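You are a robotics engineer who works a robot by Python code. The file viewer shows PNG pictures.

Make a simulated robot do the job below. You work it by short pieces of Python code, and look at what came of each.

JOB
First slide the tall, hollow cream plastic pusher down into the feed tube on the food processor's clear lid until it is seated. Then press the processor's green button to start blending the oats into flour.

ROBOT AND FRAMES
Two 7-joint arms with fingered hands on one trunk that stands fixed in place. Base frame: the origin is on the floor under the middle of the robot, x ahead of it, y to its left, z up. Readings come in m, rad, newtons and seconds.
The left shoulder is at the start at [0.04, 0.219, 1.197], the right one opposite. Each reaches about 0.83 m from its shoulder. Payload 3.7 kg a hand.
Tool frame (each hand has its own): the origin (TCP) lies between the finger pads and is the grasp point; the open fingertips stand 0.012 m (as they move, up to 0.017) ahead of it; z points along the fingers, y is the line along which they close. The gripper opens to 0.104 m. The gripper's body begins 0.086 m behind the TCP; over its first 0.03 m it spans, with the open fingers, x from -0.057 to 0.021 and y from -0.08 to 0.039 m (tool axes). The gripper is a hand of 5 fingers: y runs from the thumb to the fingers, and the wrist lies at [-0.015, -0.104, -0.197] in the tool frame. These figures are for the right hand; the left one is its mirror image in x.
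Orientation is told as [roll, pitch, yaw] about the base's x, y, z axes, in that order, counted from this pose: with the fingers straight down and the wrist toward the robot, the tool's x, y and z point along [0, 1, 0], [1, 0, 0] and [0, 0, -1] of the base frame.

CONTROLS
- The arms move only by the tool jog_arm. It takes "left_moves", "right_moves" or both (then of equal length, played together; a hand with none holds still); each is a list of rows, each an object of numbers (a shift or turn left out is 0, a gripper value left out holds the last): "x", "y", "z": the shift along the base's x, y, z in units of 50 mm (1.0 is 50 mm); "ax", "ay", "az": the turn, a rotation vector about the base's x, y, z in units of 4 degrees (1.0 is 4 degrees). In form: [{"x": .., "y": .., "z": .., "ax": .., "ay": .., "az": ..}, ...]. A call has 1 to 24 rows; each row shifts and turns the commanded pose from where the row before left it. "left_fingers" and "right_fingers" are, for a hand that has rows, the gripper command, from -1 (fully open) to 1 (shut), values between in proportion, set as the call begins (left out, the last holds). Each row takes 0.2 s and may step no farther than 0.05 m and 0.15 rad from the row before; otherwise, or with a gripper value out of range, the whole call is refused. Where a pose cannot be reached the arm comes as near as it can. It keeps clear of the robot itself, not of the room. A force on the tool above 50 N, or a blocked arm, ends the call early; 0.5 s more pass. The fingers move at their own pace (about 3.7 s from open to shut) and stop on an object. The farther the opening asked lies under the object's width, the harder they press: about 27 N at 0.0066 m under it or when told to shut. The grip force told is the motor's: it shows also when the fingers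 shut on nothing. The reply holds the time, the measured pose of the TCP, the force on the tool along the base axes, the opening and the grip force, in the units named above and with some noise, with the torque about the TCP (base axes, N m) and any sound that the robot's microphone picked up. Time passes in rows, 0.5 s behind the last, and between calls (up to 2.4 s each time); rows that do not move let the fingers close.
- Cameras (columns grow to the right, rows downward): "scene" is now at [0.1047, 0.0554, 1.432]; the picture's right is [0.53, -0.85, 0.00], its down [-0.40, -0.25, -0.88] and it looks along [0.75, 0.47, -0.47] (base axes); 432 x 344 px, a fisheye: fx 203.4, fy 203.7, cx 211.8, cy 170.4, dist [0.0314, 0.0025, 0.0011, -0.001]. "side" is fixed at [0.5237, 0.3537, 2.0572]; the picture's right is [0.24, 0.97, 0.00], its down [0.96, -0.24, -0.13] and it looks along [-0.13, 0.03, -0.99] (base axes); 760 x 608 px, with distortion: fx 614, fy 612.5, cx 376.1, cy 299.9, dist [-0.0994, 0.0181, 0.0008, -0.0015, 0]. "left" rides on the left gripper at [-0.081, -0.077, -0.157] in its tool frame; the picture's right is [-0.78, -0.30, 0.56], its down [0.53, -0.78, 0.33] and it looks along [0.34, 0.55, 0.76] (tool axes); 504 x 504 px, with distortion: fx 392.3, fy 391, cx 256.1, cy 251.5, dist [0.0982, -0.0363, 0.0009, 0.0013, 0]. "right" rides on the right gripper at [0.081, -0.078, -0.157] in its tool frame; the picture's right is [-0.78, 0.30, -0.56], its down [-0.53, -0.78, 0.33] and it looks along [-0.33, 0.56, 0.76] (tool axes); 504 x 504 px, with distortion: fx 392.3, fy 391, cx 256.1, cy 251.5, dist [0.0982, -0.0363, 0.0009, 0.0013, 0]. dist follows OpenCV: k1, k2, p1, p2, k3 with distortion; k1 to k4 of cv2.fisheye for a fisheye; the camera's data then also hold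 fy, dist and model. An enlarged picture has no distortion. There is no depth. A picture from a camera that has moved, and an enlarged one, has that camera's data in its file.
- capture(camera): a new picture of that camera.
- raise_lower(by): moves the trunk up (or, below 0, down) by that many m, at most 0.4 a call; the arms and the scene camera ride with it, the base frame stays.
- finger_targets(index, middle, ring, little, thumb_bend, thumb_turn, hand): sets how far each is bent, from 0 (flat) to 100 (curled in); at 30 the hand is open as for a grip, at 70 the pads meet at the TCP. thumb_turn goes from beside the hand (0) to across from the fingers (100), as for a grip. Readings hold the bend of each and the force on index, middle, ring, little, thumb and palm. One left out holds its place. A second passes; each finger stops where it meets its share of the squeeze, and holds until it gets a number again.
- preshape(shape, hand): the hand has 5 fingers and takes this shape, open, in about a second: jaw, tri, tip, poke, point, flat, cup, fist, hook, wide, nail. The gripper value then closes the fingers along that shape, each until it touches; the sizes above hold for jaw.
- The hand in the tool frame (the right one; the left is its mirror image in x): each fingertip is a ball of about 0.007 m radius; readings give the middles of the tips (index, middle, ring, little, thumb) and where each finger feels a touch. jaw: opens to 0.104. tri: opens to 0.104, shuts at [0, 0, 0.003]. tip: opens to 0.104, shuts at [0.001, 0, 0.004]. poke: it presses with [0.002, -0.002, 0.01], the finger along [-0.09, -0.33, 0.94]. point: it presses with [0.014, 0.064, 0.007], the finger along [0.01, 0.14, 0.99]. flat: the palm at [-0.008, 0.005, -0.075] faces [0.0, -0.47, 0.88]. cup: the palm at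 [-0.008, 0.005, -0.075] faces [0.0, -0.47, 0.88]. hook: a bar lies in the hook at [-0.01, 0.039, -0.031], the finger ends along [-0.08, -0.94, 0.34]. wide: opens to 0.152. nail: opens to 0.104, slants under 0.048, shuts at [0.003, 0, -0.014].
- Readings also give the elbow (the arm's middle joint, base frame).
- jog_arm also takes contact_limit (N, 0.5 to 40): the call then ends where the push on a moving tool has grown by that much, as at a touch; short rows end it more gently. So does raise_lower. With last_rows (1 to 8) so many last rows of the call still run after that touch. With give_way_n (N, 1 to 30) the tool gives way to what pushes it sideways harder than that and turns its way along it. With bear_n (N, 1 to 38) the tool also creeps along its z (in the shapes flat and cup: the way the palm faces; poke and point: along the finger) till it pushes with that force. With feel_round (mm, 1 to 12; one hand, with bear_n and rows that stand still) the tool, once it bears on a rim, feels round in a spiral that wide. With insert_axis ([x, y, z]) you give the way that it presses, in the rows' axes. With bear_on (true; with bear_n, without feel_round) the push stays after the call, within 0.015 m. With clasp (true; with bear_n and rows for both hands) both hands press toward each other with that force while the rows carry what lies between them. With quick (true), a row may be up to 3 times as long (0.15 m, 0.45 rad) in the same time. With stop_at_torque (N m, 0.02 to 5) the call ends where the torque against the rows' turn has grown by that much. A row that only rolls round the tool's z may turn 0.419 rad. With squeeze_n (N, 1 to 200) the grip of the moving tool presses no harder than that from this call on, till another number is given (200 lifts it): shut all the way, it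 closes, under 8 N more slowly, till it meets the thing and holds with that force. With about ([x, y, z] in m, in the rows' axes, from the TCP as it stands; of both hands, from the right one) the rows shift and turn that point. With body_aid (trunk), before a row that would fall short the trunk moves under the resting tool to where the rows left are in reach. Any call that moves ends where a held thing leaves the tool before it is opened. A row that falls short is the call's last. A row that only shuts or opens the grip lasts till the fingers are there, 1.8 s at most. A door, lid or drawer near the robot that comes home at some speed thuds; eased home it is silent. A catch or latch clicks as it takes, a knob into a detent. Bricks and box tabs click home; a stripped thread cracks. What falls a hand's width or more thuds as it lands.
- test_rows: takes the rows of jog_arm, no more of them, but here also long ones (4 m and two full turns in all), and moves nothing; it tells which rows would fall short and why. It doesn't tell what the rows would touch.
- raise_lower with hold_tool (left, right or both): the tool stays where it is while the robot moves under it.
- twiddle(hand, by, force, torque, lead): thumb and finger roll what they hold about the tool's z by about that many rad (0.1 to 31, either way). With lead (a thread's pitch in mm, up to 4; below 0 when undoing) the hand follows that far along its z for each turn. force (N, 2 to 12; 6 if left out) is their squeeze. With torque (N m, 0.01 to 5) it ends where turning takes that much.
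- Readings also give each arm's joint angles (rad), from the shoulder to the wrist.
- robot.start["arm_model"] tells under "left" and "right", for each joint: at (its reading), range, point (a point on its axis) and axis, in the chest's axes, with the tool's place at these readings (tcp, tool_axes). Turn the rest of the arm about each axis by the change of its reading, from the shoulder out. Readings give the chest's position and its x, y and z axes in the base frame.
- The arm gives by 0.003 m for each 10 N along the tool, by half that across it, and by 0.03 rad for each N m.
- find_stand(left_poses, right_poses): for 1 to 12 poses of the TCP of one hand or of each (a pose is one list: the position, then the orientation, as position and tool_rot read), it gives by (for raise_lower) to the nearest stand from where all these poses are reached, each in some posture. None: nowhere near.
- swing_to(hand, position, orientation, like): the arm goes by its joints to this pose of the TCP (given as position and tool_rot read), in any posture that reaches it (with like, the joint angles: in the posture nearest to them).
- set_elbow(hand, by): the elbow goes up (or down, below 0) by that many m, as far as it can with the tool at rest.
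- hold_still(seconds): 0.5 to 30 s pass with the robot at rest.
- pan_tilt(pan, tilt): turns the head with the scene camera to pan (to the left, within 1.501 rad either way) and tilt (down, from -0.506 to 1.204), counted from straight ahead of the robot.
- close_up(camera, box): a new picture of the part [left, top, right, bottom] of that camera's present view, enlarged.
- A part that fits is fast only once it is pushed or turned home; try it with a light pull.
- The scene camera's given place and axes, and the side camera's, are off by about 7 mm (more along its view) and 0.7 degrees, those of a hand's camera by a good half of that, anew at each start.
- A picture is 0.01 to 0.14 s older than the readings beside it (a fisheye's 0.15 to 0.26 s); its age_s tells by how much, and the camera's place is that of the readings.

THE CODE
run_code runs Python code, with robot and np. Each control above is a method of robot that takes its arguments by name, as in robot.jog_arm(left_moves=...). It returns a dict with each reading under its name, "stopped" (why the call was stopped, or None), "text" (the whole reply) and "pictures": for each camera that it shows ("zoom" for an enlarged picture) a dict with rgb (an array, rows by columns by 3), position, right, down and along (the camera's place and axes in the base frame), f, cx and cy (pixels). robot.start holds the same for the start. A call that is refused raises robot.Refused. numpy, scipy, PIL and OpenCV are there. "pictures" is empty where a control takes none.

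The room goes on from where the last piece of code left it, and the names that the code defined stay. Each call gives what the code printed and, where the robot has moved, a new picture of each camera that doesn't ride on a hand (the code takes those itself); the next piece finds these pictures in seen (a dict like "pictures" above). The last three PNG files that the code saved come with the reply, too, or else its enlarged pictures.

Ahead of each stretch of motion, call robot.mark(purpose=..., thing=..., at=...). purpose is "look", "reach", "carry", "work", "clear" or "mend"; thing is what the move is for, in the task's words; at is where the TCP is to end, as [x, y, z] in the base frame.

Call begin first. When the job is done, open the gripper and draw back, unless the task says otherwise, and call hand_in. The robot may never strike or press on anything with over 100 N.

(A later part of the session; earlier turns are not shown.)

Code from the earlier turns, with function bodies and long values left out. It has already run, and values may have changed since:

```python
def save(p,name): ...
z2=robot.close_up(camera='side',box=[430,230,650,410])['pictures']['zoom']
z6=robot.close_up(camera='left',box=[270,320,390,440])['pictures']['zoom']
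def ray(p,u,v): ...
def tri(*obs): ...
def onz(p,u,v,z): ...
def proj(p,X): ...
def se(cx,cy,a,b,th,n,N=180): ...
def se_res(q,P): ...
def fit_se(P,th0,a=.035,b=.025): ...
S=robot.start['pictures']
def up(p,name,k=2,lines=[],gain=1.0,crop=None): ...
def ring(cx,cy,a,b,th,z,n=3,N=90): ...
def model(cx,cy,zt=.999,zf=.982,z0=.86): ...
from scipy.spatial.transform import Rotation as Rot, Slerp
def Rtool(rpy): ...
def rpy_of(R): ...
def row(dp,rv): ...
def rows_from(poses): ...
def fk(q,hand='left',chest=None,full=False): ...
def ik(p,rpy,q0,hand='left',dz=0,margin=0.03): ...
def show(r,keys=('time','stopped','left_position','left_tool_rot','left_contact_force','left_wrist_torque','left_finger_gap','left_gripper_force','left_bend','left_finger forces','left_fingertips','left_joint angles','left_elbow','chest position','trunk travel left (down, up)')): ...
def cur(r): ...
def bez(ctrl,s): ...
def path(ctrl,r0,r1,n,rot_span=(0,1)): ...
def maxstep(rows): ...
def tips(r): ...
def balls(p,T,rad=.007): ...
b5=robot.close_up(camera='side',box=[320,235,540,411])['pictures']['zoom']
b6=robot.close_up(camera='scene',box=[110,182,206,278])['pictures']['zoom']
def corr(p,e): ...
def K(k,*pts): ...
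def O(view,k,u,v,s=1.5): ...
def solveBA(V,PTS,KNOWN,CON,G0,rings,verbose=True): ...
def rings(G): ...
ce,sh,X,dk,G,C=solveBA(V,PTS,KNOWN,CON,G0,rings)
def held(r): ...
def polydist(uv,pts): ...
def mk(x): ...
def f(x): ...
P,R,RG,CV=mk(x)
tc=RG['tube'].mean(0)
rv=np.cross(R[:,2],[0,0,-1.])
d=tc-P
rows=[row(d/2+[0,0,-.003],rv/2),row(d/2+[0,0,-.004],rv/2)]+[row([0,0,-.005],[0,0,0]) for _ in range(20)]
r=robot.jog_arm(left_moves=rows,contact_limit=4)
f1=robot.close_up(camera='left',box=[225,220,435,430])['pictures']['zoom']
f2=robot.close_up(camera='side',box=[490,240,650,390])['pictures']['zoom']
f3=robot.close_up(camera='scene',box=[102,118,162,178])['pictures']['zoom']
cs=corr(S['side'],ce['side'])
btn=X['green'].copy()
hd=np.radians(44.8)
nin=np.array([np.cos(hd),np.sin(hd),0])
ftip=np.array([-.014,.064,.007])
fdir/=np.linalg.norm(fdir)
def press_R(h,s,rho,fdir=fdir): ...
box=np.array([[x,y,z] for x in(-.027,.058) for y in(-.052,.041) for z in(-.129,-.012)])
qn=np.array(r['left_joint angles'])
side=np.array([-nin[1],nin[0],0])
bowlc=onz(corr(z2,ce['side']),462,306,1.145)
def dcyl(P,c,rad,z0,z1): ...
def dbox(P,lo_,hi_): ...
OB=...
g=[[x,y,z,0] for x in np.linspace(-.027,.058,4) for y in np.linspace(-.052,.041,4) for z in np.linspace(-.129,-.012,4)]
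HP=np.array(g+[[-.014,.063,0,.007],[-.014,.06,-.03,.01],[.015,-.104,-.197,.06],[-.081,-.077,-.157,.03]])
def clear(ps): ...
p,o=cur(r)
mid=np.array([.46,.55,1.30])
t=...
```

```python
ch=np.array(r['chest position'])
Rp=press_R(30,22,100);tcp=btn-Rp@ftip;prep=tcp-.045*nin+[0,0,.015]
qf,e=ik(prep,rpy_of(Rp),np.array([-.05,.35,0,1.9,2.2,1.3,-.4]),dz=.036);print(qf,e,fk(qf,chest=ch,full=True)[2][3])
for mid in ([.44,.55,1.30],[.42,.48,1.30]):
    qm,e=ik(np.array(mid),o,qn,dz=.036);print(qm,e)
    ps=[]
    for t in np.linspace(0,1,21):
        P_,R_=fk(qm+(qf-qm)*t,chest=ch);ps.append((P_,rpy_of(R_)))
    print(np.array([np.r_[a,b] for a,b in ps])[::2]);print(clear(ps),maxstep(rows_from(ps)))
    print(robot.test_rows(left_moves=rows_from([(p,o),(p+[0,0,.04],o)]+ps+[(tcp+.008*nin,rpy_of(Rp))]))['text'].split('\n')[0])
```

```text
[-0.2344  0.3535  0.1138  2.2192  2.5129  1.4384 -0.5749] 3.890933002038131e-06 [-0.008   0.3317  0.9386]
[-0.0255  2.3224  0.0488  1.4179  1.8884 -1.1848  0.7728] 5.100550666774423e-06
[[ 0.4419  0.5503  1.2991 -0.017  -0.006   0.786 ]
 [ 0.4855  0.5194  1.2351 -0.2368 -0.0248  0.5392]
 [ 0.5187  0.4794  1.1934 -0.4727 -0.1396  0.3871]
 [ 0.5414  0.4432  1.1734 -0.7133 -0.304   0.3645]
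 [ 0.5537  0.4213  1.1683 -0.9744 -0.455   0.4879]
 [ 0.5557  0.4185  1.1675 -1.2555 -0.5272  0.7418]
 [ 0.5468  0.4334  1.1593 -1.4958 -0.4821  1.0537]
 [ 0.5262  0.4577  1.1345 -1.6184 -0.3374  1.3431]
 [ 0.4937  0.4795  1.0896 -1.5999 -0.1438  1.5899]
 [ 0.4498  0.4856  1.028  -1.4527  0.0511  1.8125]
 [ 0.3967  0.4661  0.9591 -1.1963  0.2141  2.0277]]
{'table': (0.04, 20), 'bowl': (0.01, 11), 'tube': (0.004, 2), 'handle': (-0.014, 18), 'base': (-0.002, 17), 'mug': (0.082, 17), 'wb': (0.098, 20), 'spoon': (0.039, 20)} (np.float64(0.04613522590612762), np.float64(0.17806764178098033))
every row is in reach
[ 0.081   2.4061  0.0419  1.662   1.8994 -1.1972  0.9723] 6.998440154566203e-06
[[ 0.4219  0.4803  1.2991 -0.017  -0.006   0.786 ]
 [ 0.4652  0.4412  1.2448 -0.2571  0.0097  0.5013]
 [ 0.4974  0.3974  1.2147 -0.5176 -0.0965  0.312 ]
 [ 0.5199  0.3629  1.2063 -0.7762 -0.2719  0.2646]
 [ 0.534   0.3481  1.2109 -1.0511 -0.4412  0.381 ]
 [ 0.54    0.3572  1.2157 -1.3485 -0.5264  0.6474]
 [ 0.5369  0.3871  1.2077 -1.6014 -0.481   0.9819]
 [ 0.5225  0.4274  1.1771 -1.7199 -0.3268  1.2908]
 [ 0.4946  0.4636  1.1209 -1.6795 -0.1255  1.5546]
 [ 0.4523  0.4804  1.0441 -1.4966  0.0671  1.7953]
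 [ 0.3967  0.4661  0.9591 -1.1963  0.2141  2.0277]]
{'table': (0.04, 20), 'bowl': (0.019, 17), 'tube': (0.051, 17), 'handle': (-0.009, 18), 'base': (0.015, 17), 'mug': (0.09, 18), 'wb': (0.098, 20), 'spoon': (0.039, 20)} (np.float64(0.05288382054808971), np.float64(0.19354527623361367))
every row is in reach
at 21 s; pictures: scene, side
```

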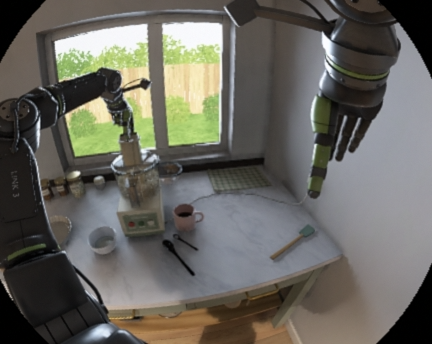

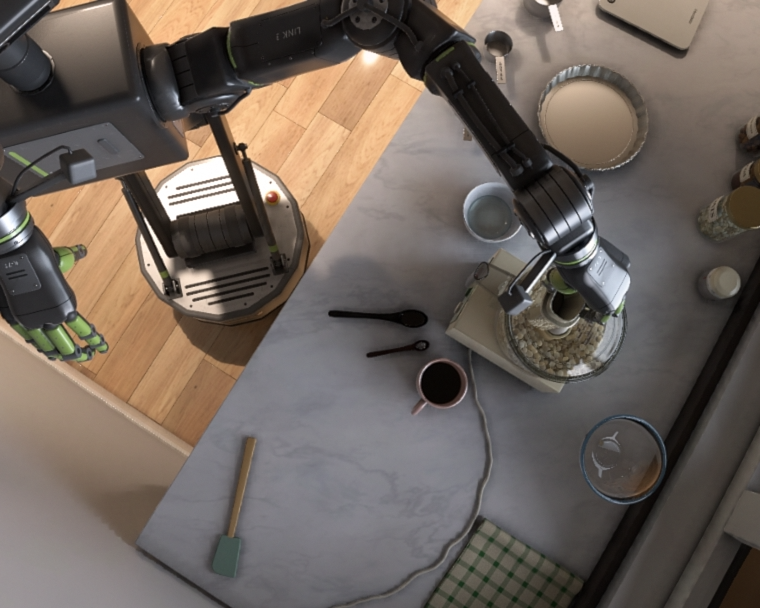

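```python
def plan_btn(pm,om,qm,blend=.25,bulge=.055,n=24):
    ts=np.linspace(0,1,201);F=[fk(qm+(qf-qm)*t,chest=ch) for t in ts]
    e0_=pm-F[0][0];sl=Slerp([0,1],Rot.from_euler('xyz',[om,rpy_of(Rp)]));out=[]
    for t,(P_,R_) in zip(ts,F):
        Ra=Rot.from_euler('xyz',rpy_of(R_));Rb=Rot.from_rotvec(blend*(sl(t)*Ra.inv()).as_rotvec())*Ra
        out.append((P_+e0_*(1-t)-nin*bulge*np.sin(np.pi*t**1.6),Rb))
    out[0]=(pm,Rot.from_euler('xyz',om))
    L=np.r_[0,np.cumsum([np.hypot(np.linalg.norm(b[0]-a[0])/.05,(b[1]*a[1].inv()).magnitude()/.13) for a,b in zip(out[:-1],out[1:])])]
    w=np.ones(n);w[:2]=[.45,.8];w[-4:]=[.85,.7,.5,.3];e=np.r_[0,np.cumsum(w)]/w.sum()
    tt=np.clip(np.interp(e*L[-1],L,ts),0,1);PP=np.array([a for a,b in out]);SL=Slerp(ts,Rot.concatenate([b for a,b in out]))
    return [(np.array([np.interp(t,ts,PP[:,k]) for k in range(3)]),SL(t).as_euler('xyz')) for t in tt]
mid=np.array([.45,.53,1.30]);p,o=cur(r)
omid=np.array([-.12,-.03,.72])
qm,e=ik(mid,omid,qn,dz=.036)
ps=plan_btn(mid,omid,qm);print(clear(ps),maxstep(rows_from(ps)))
t=robot.test_rows(left_moves=rows_from([(p,o),(p+[0,0,.04],o)]+ps[::2]+[(tcp+.008*nin,rpy_of(Rp))]))['text'].split('\n')[0];print(t)
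if 'every row' in t:
    robot.mark(purpose='clear',thing='cream plastic pusher',at=mid.tolist())
    r=robot.jog_arm(left_moves=[{}],left_fingers=-0.3);show(r,('time','stopped','left_position','left_finger_gap','left_finger forces'))
    if r['left_finger_gap']>.055:
        p,o=cur(r)
        pa=path([p,p+[0,0,.065],p+[-.005,-.02,.075],mid],o,omid,9,(.35,1));print(np.array([a for a,b in pa]))
        r=robot.jog_arm(left_moves=rows_from(pa));show(r)
    g1=robot.close_up(camera='scene',box=[98,108,168,178])['pictures']['zoom']
    g2=robot.close_up(camera='side',box=[490,240,650,390])['pictures']['zoom']
    g3=robot.capture(camera='left')['pictures']['left']
    up(g1,'a.png',2,[],1.2);up(g2,'b.png',1,[],1.3);up(g3,'c.png',2,[],1.3)
```

```text
{'table': (0.04, 24), 'bowl': (0.046, 18), 'tube': (0.017, 2), 'handle': (-0.001, 20), 'base': (0.025, 20), 'mug': (0.112, 19), 'wb': (0.098, 24), 'spoon': (0.039, 24)} (np.float64(0.032587497730069755), np.float64(0.1352993898751344))
every row is in reach
time 22.6
stopped None
left_position [0.4827, 0.6381, 1.2548]
left_finger_gap 0.0678
left_finger forces [0.0, 0.1, 0.0, 0.0, 0.0, 0.0]
* left_mean force [0.07, 0.11, 0.11]
* right_mean force [0.06, 0.11, -0.27]
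* left joints allow a turn about the tool's z of [0.873, -1.222]
[[0.4827 0.6381 1.2548]
 [0.4827 0.638  1.2635]
 [0.4824 0.6369 1.2784]
 [0.481  0.6319 1.2978]
 [0.4764 0.6158 1.3135]
 [0.4694 0.5924 1.3157]
 [0.4626 0.5703 1.3119]
 [0.4568 0.5516 1.3069]
 [0.4525 0.5379 1.3026]
 [0.45   0.53   1.3   ]]
time 24.8
stopped None
left_position [0.4484, 0.531, 1.2995]
left_tool_rot [-0.118, -0.029, 0.721]
left_contact_force [0.0, 0.6, 0.1]
left_wrist_torque [0.02, 0.02, -0.01]
left_finger_gap 0.0678
left_gripper_force 0.1
left_bend [44.0, 44.0, 95.0, 96.0, 44.0, 99.0]
left_finger forces [0.0, 0.0, 0.0, 0.1, 0.0, 0.1]
left_fingertips [[-0.0084, 0.0406, 0.0039], [0.0093, 0.0409, 0.0039], [0.0252, -0.0065, -0.0555], [0.0376, -0.0092, -0.0613], [0.0015, -0.0423, 0.0031]]
left_joint angles [0.04, 2.265, 0.075, 1.487, 1.881, -1.143, 0.799]
left_elbow [0.0522, 0.4617, 1.4372]
chest position [0.0009, 0.0024, 1.2309]
trunk travel left (down, up) [-0.469, 0.002]
* left joints allow a turn about the tool's z of [1.745, -1.571]
at 25 s; pictures: scene, side, a.png, b.png, c.png
```

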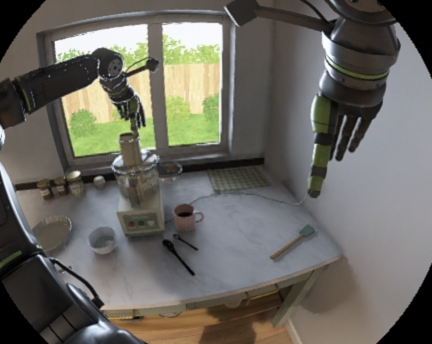

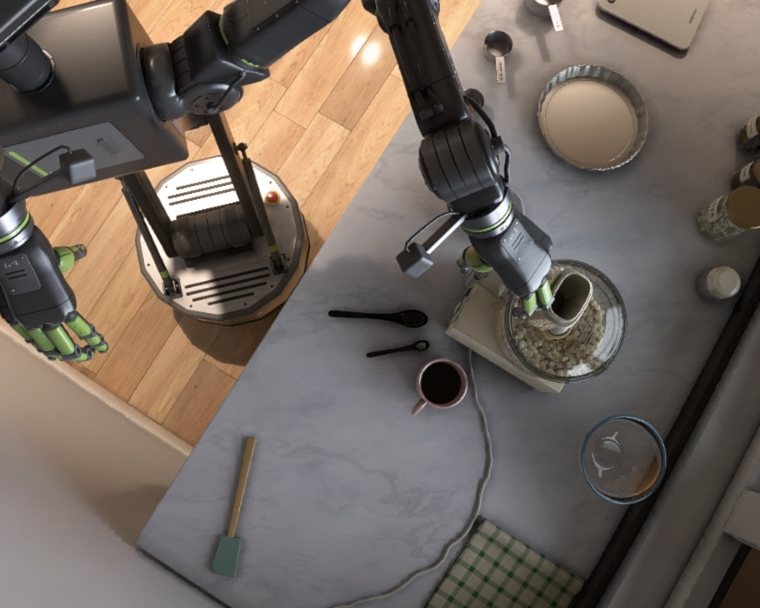

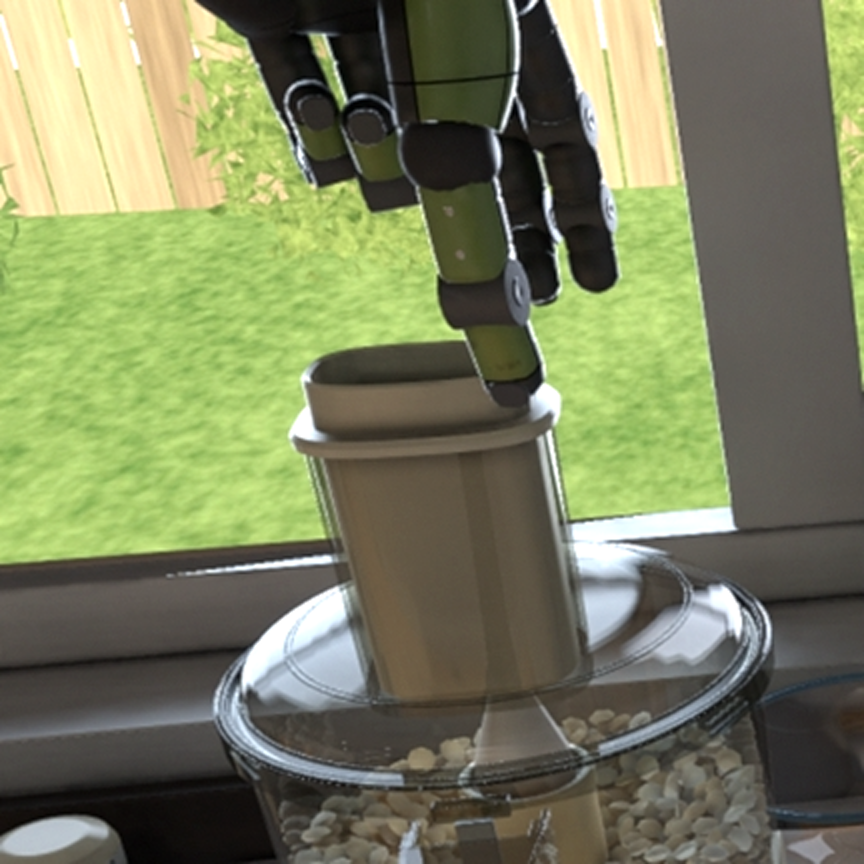

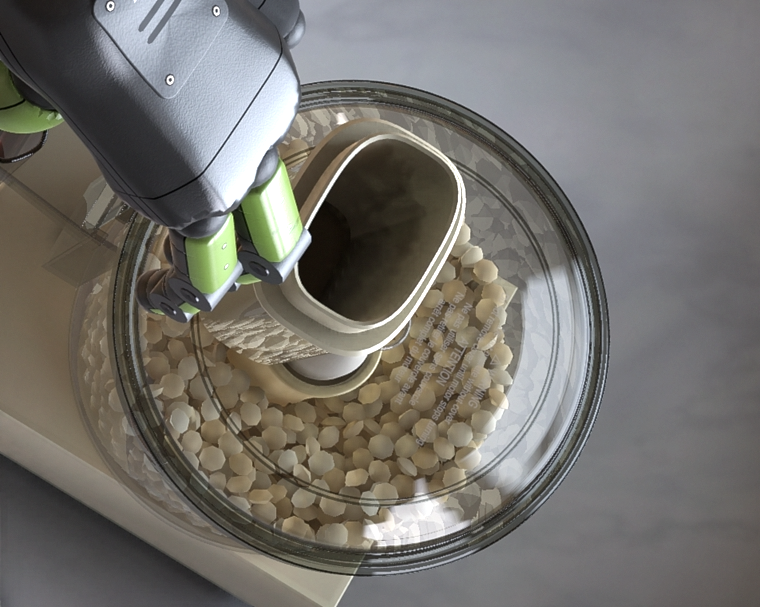

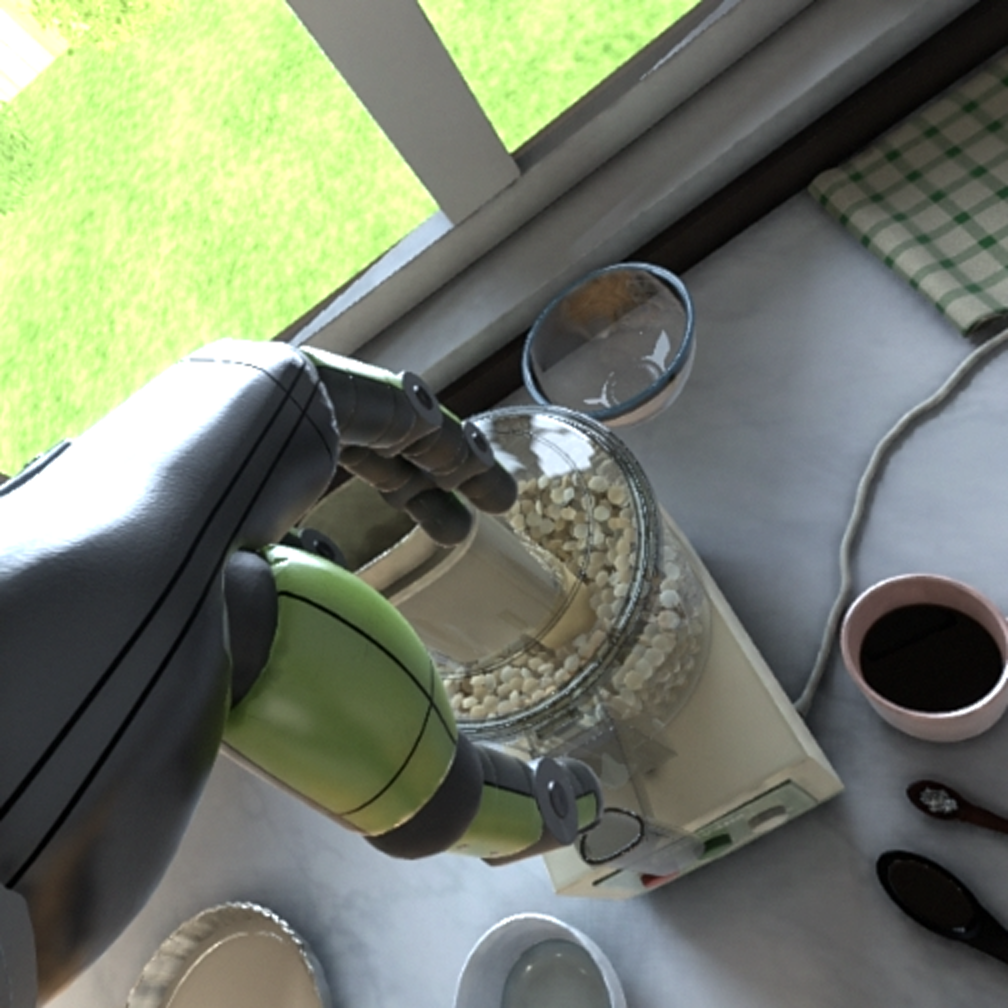

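```python
def plan2(pm,om,qm,ctrl,blend=.25,n=24):
    ts=np.linspace(0,1,201);F=[fk(qm+(qf-qm)*t,chest=ch) for t in ts]
    sl=Slerp([0,1],Rot.from_euler('xyz',[om,rpy_of(Rp)]));out=[]
    for t,(P_,R_) in zip(ts,F):
        Ra=Rot.from_euler('xyz',rpy_of(R_));Rb=Rot.from_rotvec(blend*(sl(t)*Ra.inv()).as_rotvec())*Ra
        out.append((bez([pm]+ctrl,t),Rb))
    out[0]=(pm,Rot.from_euler('xyz',om))
    L=np.r_[0,np.cumsum([np.hypot(np.linalg.norm(b[0]-a[0])/.05,(b[1]*a[1].inv()).magnitude()/.13) for a,b in zip(out[:-1],out[1:])])]
    w=np.ones(n);w[:2]=[.45,.8];w[-4:]=[.85,.7,.5,.3];e=np.r_[0,np.cumsum(w)]/w.sum()
    tt=np.clip(np.interp(e*L[-1],L,ts),0,1);PP=np.array([a for a,b in out]);SL=Slerp(ts,Rot.concatenate([b for a,b in out]))
    return [(np.array([np.interp(t,ts,PP[:,k]) for k in range(3)]),SL(t).as_euler('xyz')) for t in tt]
p,o=cur(r);qm=np.array(r['left_joint angles'])
prep=tcp-.04*nin+[0,0,.008]
for c1_,c2_ in (([.50,.30,1.2],[.42,.37,1.08]),([.52,.30,1.2],[.43,.37,1.1]),([.50,.33,1.2],[.41,.38,1.06]),([.50,.33,1.2],[.44,.36,1.12])):
  for bl in (.25,.4):
    ps=plan2(p,o,qm,[c1_,c2_,prep],bl);rows=rows_from(ps)
    print(c1_,c2_,bl,clear(ps),np.round(maxstep(rows),3),'\n  ',robot.test_rows(left_moves=rows)['text'].split('\n')[0][:200])
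```

```text
[0.5, 0.3, 1.2] [0.42, 0.37, 1.08] 0.25 {'table': (0.034, 24), 'bowl': (0.085, 21), 'tube': (0.042, 2), 'handle': (0.033, 20), 'base': (0.045, 24), 'mug': (0.118, 24), 'wb': (0.094, 24), 'spoon': (0.033, 24)} [0.029 0.125] 
   every row is in reach
[0.5, 0.3, 1.2] [0.42, 0.37, 1.08] 0.4 {'table': (0.034, 24), 'bowl': (0.085, 21), 'tube': (0.043, 2), 'handle': (0.033, 20), 'base': (0.045, 24), 'mug': (0.118, 24), 'wb': (0.094, 24), 'spoon': (0.033, 24)} [0.03  0.113] 
   every row is in reach
[0.52, 0.3, 1.2] [0.43, 0.37, 1.1] 0.25 {'table': (0.034, 24), 'bowl': (0.083, 21), 'tube': (0.041, 2), 'handle': (0.03, 20), 'base': (0.045, 24), 'mug': (0.118, 24), 'wb': (0.094, 24), 'spoon': (0.033, 24)} [0.029 0.125] 
   every row is in reach
[0.52, 0.3, 1.2] [0.43, 0.37, 1.1] 0.4 {'table': (0.034, 24), 'bowl': (0.083, 21), 'tube': (0.042, 2), 'handle': (0.03, 20), 'base': (0.045, 24), 'mug': (0.118, 24), 'wb': (0.094, 24), 'spoon': (0.033, 24)} [0.03  0.114] 
   every row is in reach
[0.5, 0.33, 1.2] [0.41, 0.38, 1.06] 0.25 {'table': (0.034, 24), 'bowl': (0.077, 6), 'tube': (0.039, 2), 'handle': (0.031, 19), 'base': (0.045, 24), 'mug': (0.118, 24), 'wb': (0.094, 24), 'spoon': (0.033, 24)} [0.027 0.123] 
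   every row is in reach
[0.5, 0.33, 1.2] [0.41, 0.38, 1.06] 0.4 {'table': (0.034, 24), 'bowl': (0.078, 6), 'tube': (0.04, 2), 'handle': (0.031, 19), 'base': (0.045, 24), 'mug': (0.118, 24), 'wb': (0.094, 24), 'spoon': (0.033, 24)} [0.028 0.112] 
   every row is in reach
[0.5, 0.33, 1.2] [0.44, 0.36, 1.12] 0.25 {'table': (0.034, 24), 'bowl': (0.083, 21), 'tube': (0.039, 2), 'handle': (0.028, 20), 'base': (0.045, 24), 'mug': (0.118, 24), 'wb': (0.094, 24), 'spoon': (0.033, 24)} [0.027 0.125] 
   every row is in reach
[0.5, 0.33, 1.2] [0.44, 0.36, 1.12] 0.4 {'table': (0.034, 24), 'bowl': (0.083, 21), 'tube': (0.041, 2), 'handle': (0.028, 20), 'base': (0.045, 24), 'mug': (0.118, 24), 'wb': (0.094, 24), 'spoon': (0.033, 24)} [0.028 0.114] 
   every row is in reach
at 25 s; pictures: scene, side
```

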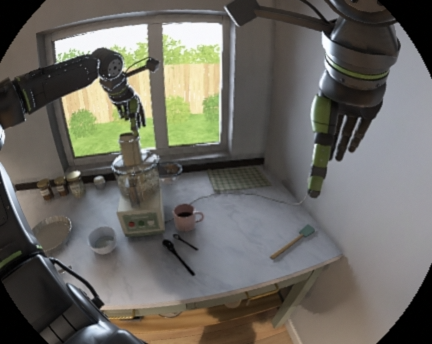

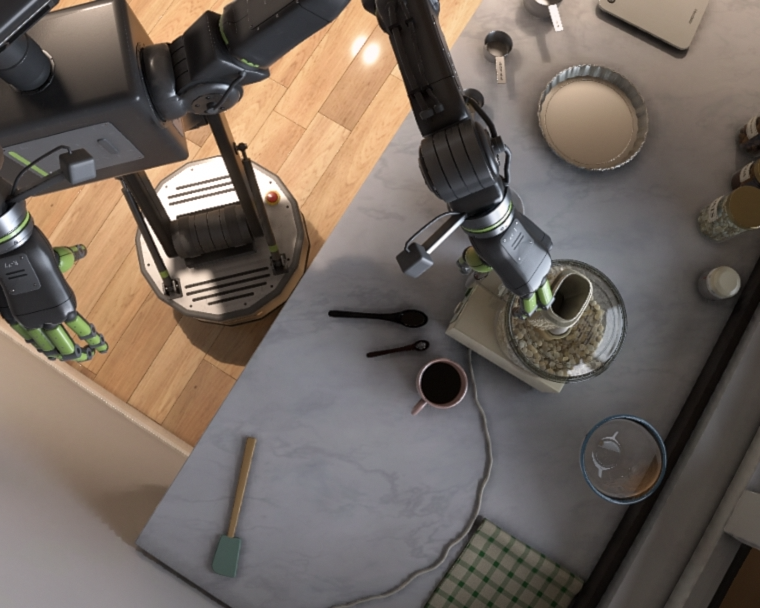

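```python
robot.mark(purpose='reach',thing="processor's green button",at=prep.round(4).tolist())
r=robot.preshape(shape='point',hand='left')
p,o=cur(r);qm=np.array(r['left_joint angles'])
ps=plan2(p,o,qm,[[.50,.31,1.2],[.42,.37,1.08],prep],.4);rows=rows_from(ps)
t=robot.test_rows(left_moves=rows)['text'];print(t)
t2=robot.test_rows(left_moves=rows_from(ps[:1]+ps[2:]+[(tcp+.008*nin,rpy_of(Rp))]))['text'];print(t2)
if 'every row' in t and 'every row' in t2:
    r=robot.jog_arm(left_moves=rows);show(r);r_b=r
    h0=robot.capture(camera='left')['pictures']['left']
    h2=robot.close_up(camera='side',box=[390,240,510,340])['pictures']['zoom']
    h3=robot.close_up(camera='scene',box=[112,195,182,265])['pictures']['zoom']
    T2=tips(r)[[0]];print(T2)
    tt=np.linspace(0,2*np.pi,40);BR=[(np.r_[btn[None],btn+.0125*(np.outer(np.cos(tt),side)+np.outer(np.sin(tt),[0,0,1]))],(255,0,255))]
    for a,c,n in ((h0,'left','a.png'),(h2,'side','b.png'),(h3,'scene','c.png')):
        a=corr(a,ce[c]);up(a,n,1 if c=='side' else 2,BR+balls(a,T2),1.6)
```

```text
every row is in reach
left fingertips at the last pose, as now bent (base frame): [[0.372, 0.531, 0.952], [0.353, 0.439, 0.965], [0.349, 0.43, 0.953], [0.342, 0.425, 0.942], [0.366, 0.494, 0.972]]
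every row is in reach
left fingertips at the last pose, as now bent (base frame): [[0.406, 0.565, 0.944], [0.387, 0.472, 0.957], [0.383, 0.464, 0.945], [0.376, 0.459, 0.934], [0.4, 0.527, 0.964]]
time 33.2
stopped None
left_position [0.3992, 0.4667, 0.9527]
left_tool_rot [-1.196, 0.208, 2.032]
left_contact_force [-0.7, -0.2, 1.3]
left_wrist_torque [-0.01, -0.01, 0.01]
left_finger_gap 0.0001
left_gripper_force 0.1
left_bend [29.0, 100.0, 100.0, 100.0, 99.0, 87.0]
left_finger forces [0.0, 0.0, 0.0, 0.1, 0.1, 0.0]
left_fingertips [[-0.0137, 0.0618, -0.0002], [0.01, -0.0071, -0.0576], [0.0251, -0.009, -0.0637], [0.0364, -0.0099, -0.067], [-0.0185, 0.0308, -0.0272]]
left_joint angles [-0.204, 0.201, 0.187, 2.196, -0.689, -1.328, 2.45]
left_elbow [-0.0036, 0.2853, 0.9221]
chest position [0.0011, 0.0014, 1.2323]
trunk travel left (down, up) [-0.469, 0.002]
* left joints allow a turn about the tool's z of [3.142, -1.92]
[[0.3754 0.5254 0.9525]]
at 33 s; pictures: scene, side, a.png, b.png, c.png
```

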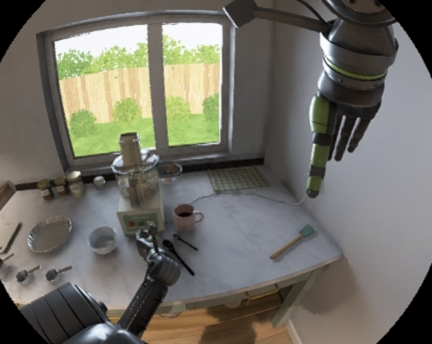

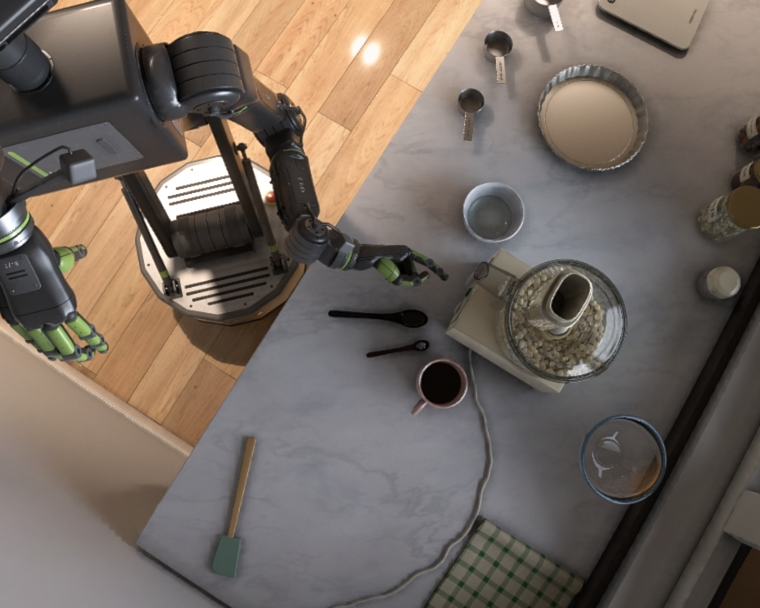

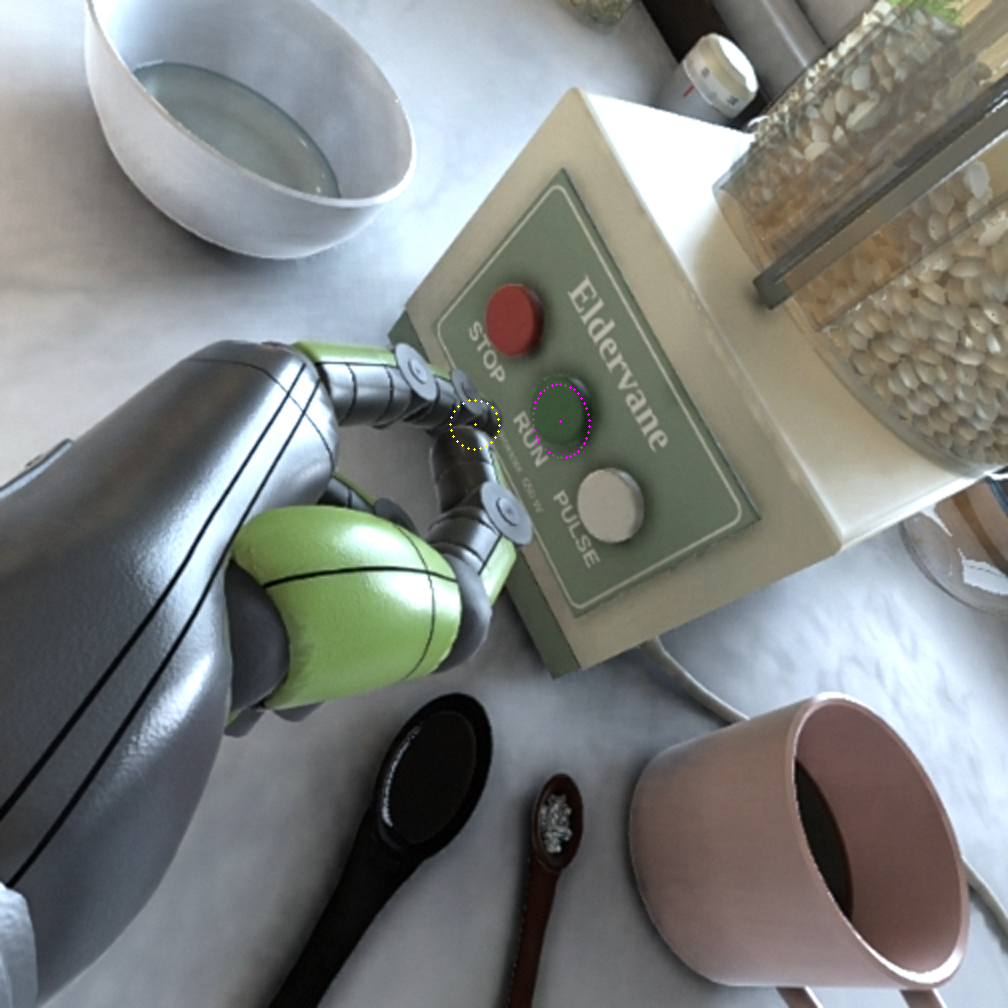

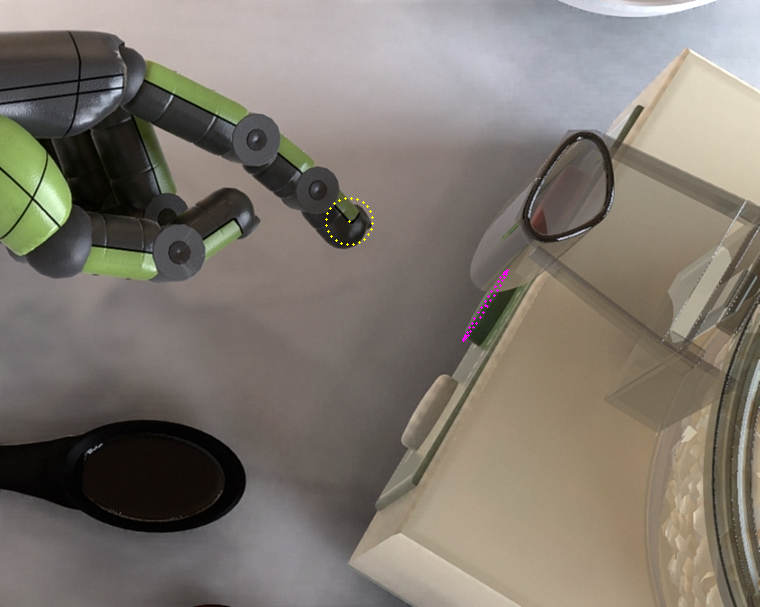

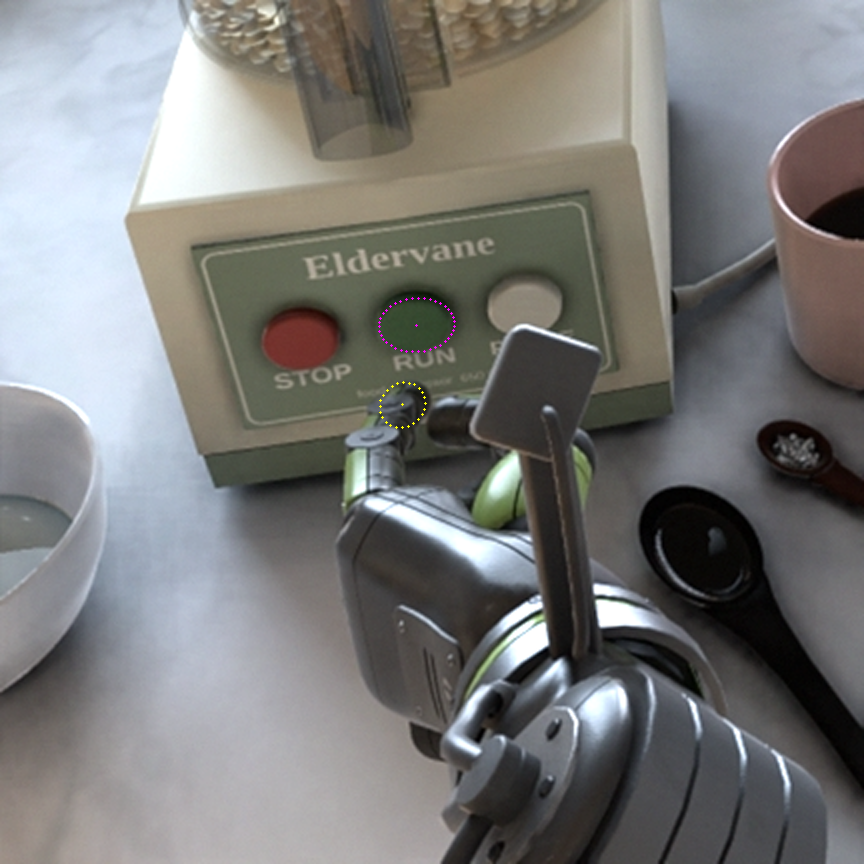

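```python
bb,err=tri((corr(h0,ce['left']),278.3,206.8),(corr(h3,ce['scene']),207.8,161.8),(corr(h2,ce['side']),488,308));print(bb,err,btn)
b_=(bb+btn)/2
tip=tips(r)[0];p,o=cur(r)
a_=b_-nin*(.007+.012)
robot.mark(purpose='work',thing="processor's green button",at=(p+b_-nin*.004-tip).round(4).tolist())
Z=[0,0,0]
rows=[row((a_-tip)/6,Z) for _ in range(6)]+[row(nin*.004,Z) for _ in range(2)]+[row(nin*.0015,Z) for _ in range(9)]+[row(-nin*.006,Z),row(-nin*.014,Z)]
print(robot.test_rows(left_moves=rows)['text'])
r=robot.jog_arm(left_moves=rows,contact_limit=8,last_rows=2);print(r['text'])
i1=robot.capture(camera='left')['pictures']['left']
i2=robot.close_up(camera='side',box=[430,230,650,410])['pictures']['zoom']
i3=robot.close_up(camera='scene',box=[85,125,200,240])['pictures']['zoom']
up(i1,'a.png',2,[],1.4);up(i2,'b.png',1,[],1.2);up(i3,'c.png',2,[],1.3)
```

```text
[0.4086 0.5621 0.9412] [0.0018, 0.0007, 0.0012] [0.4086 0.5608 0.9417]
every row is in reach
left fingertips at the last pose, as now bent (base frame): [[0.397, 0.551, 0.942], [0.371, 0.463, 0.955], [0.364, 0.454, 0.944], [0.358, 0.448, 0.934], [0.388, 0.516, 0.961]]
time: 37.9
left_position: [0.4141, 0.4884, 0.9425]
left_tool_rot: [-1.194, 0.21, 2.036]
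left_contact_force: [0.2, -0.6, 0.3]
left_wrist_torque: [0.04, 0.0, -0.01]
left_finger_gap: 0.0959
left_gripper_force: 0.0
left_shape: point
left_bend: [29.0, 100.0, 100.0, 100.0, 99.0, 87.0]
left_finger forces: [0.0, 0.1, 0.0, 0.0, 0.0, 0.1]
left_fingertips: [[-0.0144, 0.0625, 0.0005], [0.01, -0.0071, -0.0576], [0.0251, -0.009, -0.0637], [0.0364, -0.0099, -0.067], [-0.0185, 0.0308, -0.0272]]
left_joint angles: [-0.161, 0.227, 0.222, 2.103, -0.654, -1.279, 2.459]
left_elbow: [0.0094, 0.2951, 0.9209]
right_position: [0.3568, 0.0514, 1.3525]
right_tool_rot: [-0.001, 0.001, 0.002]
right_contact_force: [-0.5, 0.8, 0.0]
right_wrist_torque: [0.02, -0.03, 0.0]
right_finger_gap: 0.1038
right_gripper_force: 0.1
right_shape: jaw
right_bend: [30.0, 30.0, 30.0, 30.0, 30.0, 97.0]
right_finger forces: [0.0, 0.0, 0.0, 0.0, 0.1, 0.1]
right_fingertips: [[0.0066, 0.0585, 0.003], [-0.0112, 0.0591, 0.0034], [-0.0279, 0.0584, 0.0006], [-0.0431, 0.0569, -0.0184], [-0.0002, -0.0586, 0.002]]
right_joint angles: [2.419, 0.154, -1.405, 1.578, 1.777, -1.761, 1.461]
right_elbow: [0.247, -0.248, 1.4681]
left joints allow a turn about the tool's z of: [3.316, -2.094]
a touch in row 17; it went on from row 18
trunk travel left (down, up): [-0.469, 0.003]
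chest position: [0.0007, 0.0013, 1.2303]
chest axes: [[1.0, 0.0, -0.0008], [0.0, 1.0, -0.0009], [0.0008, 0.0009, 1.0]]
head pan, tilt: [0.56, 0.487]
heard: click
at 39 s; pictures: scene, side, a.png, b.png, c.png
```

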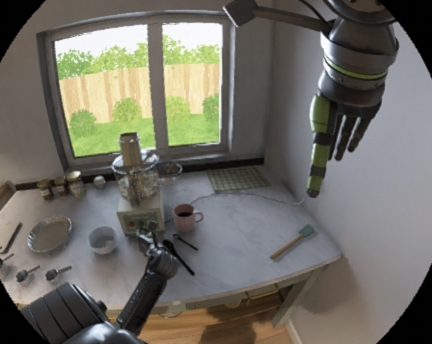

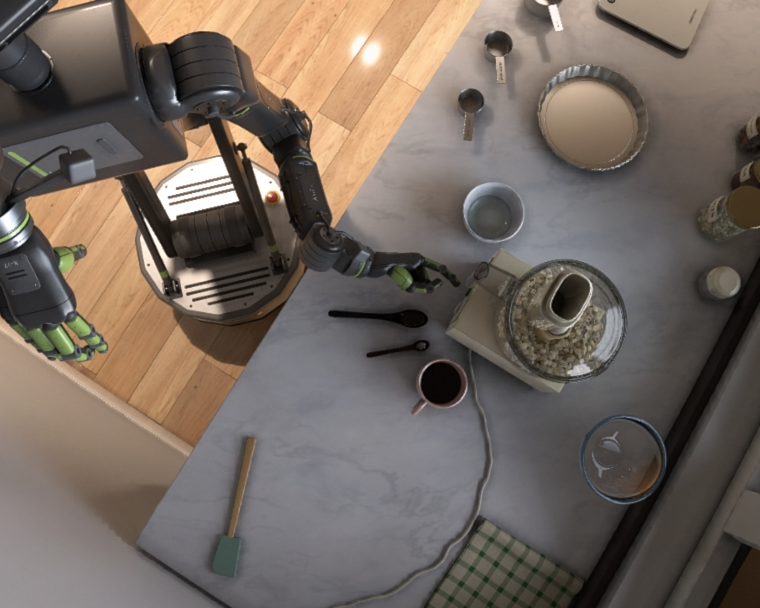

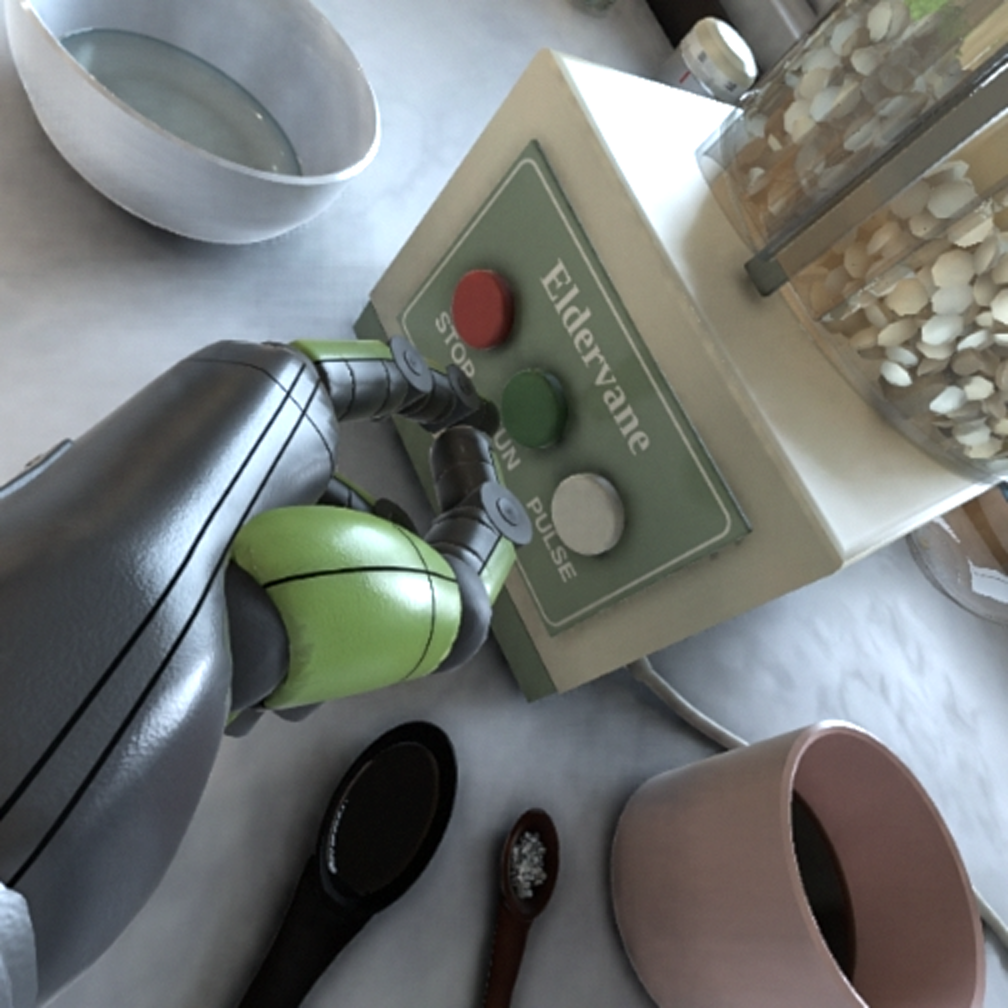

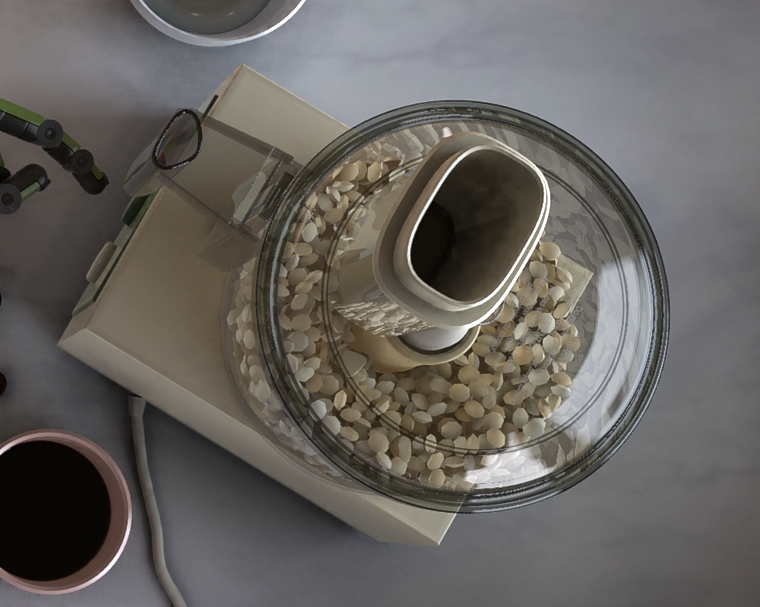

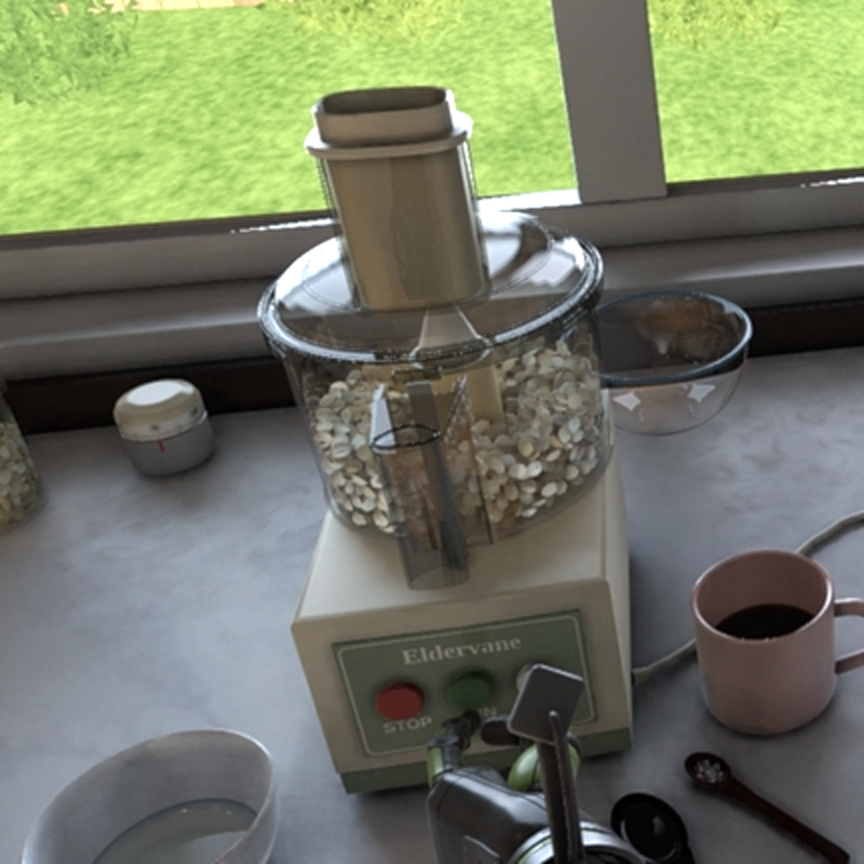

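```python
p,o=cur(r)
for end in (p-nin*.11-side*.02+[0,0,.05],p-nin*.10-side*.04+[0,0,.04],p-nin*.09-side*.03+[0,0,.02]):
    pa=path([p,p-nin*.05,end],o,o,7);rows=rows_from(pa)
    t=robot.test_rows(left_moves=rows)['text'].split('\n')[0];print(end,t,clear(pa))
    if 'every row' in t: break
if 'every row' in t:
    robot.mark(purpose='clear',thing="processor's green button",at=end.round(4).tolist())
    r=robot.jog_arm(left_moves=rows);show(r,('time','stopped','left_position','left_contact_force','left_elbow'))
    j1=robot.close_up(camera='side',box=[430,230,650,410])['pictures']['zoom']
    r=robot.preshape(shape='jaw',hand='left');show(r,('time','stopped','left_position','left_contact_force','left_finger_gap','left_finger forces'))
    j2=robot.close_up(camera='side',box=[430,230,650,410])['pictures']['zoom']
    j3=robot.close_up(camera='scene',box=[85,125,200,240])['pictures']['zoom']
    up(j1,'a.png',1,[],1.2);up(j2,'b.png',1,[],1.2);up(j3,'c.png',2,[],1.3)
```

```text
[0.3501 0.3967 0.9925] every row is in reach {'table': (0.024, 0), 'bowl': (0.077, 0), 'tube': (0.169, 0), 'handle': (0.063, 0), 'base': (0.021, 0), 'mug': (0.095, 0), 'wb': (0.084, 0), 'spoon': (0.019, 0)}
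time 44.1
stopped None
left_position [0.3529, 0.3966, 0.9918]
left_contact_force [0.8, -0.5, -0.6]
left_elbow [-0.0282, 0.2839, 0.9264]
* left joints allow a turn about the tool's z of [2.269, -0.349]
time 45.3
stopped None
left_position [0.3529, 0.3966, 0.9918]
left_contact_force [-0.2, 0.3, -0.1]
left_finger_gap 0.0971
left_finger forces [0.1, 0.0, 0.0, 0.1, 0.1, 0.1]
at 46 s; pictures: scene, side, a.png, b.png, c.png
```

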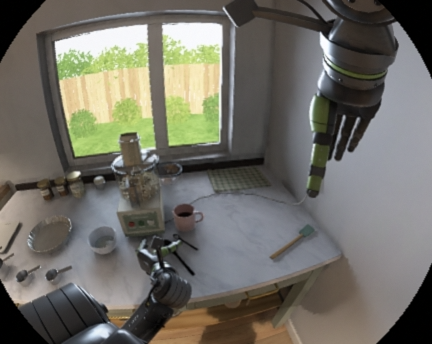

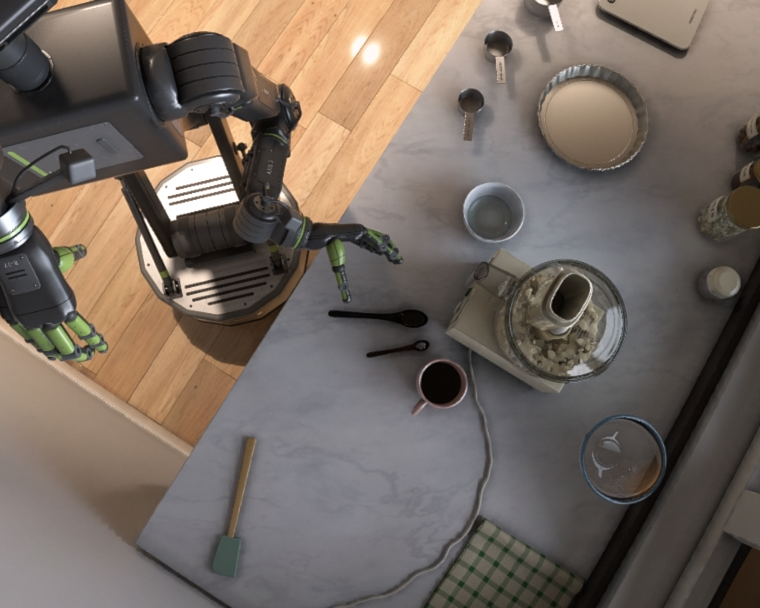

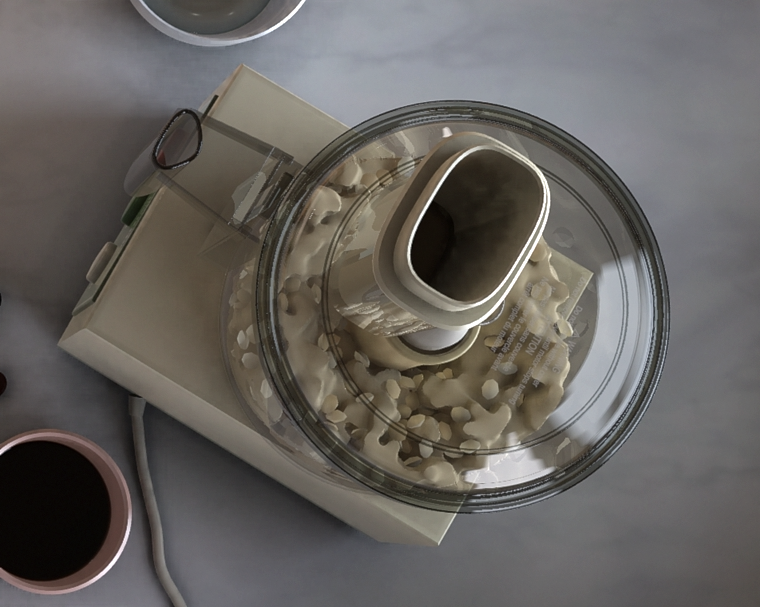

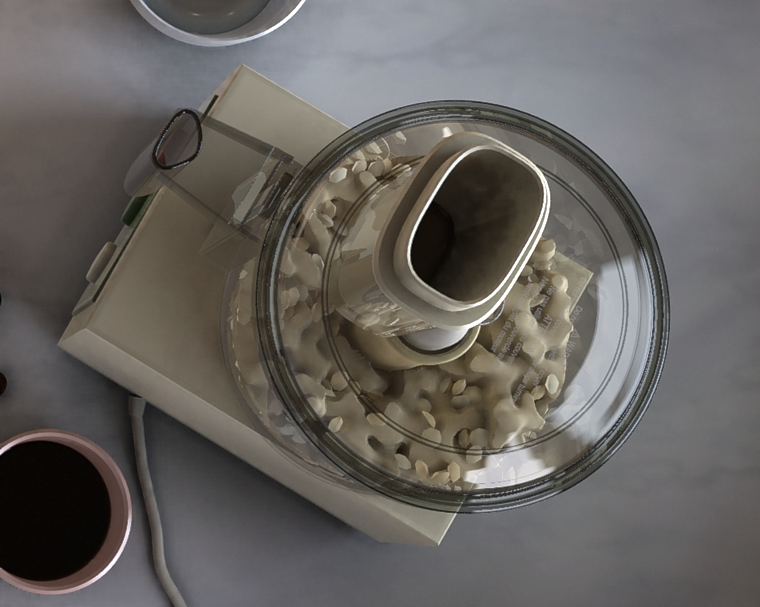

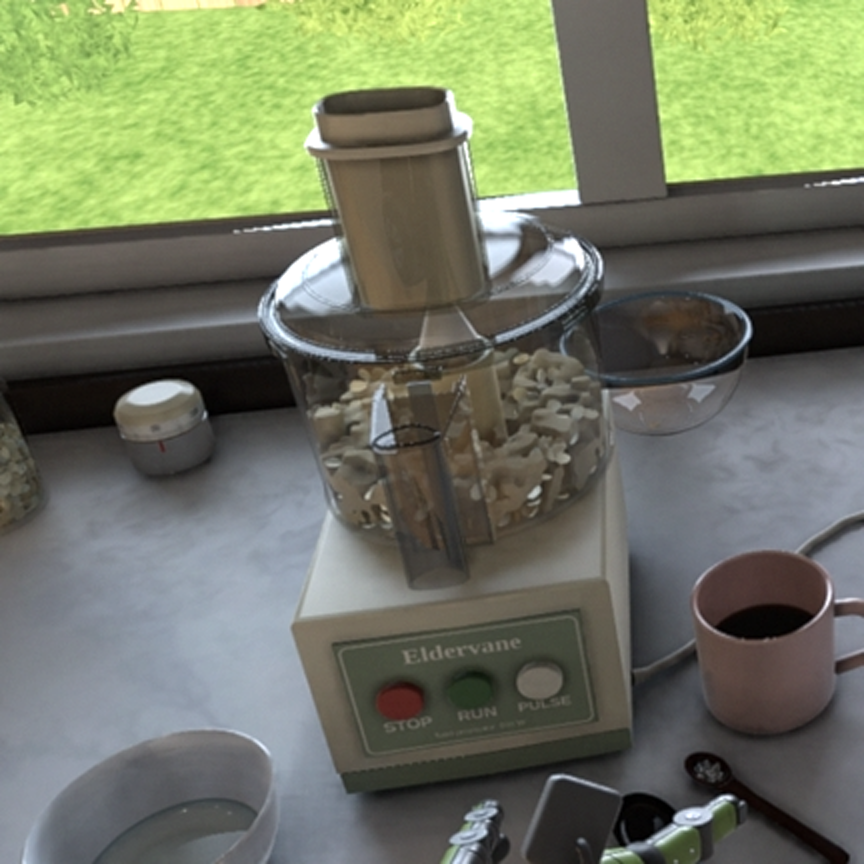

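Request:
hand_in()

```text
Handed in.
```

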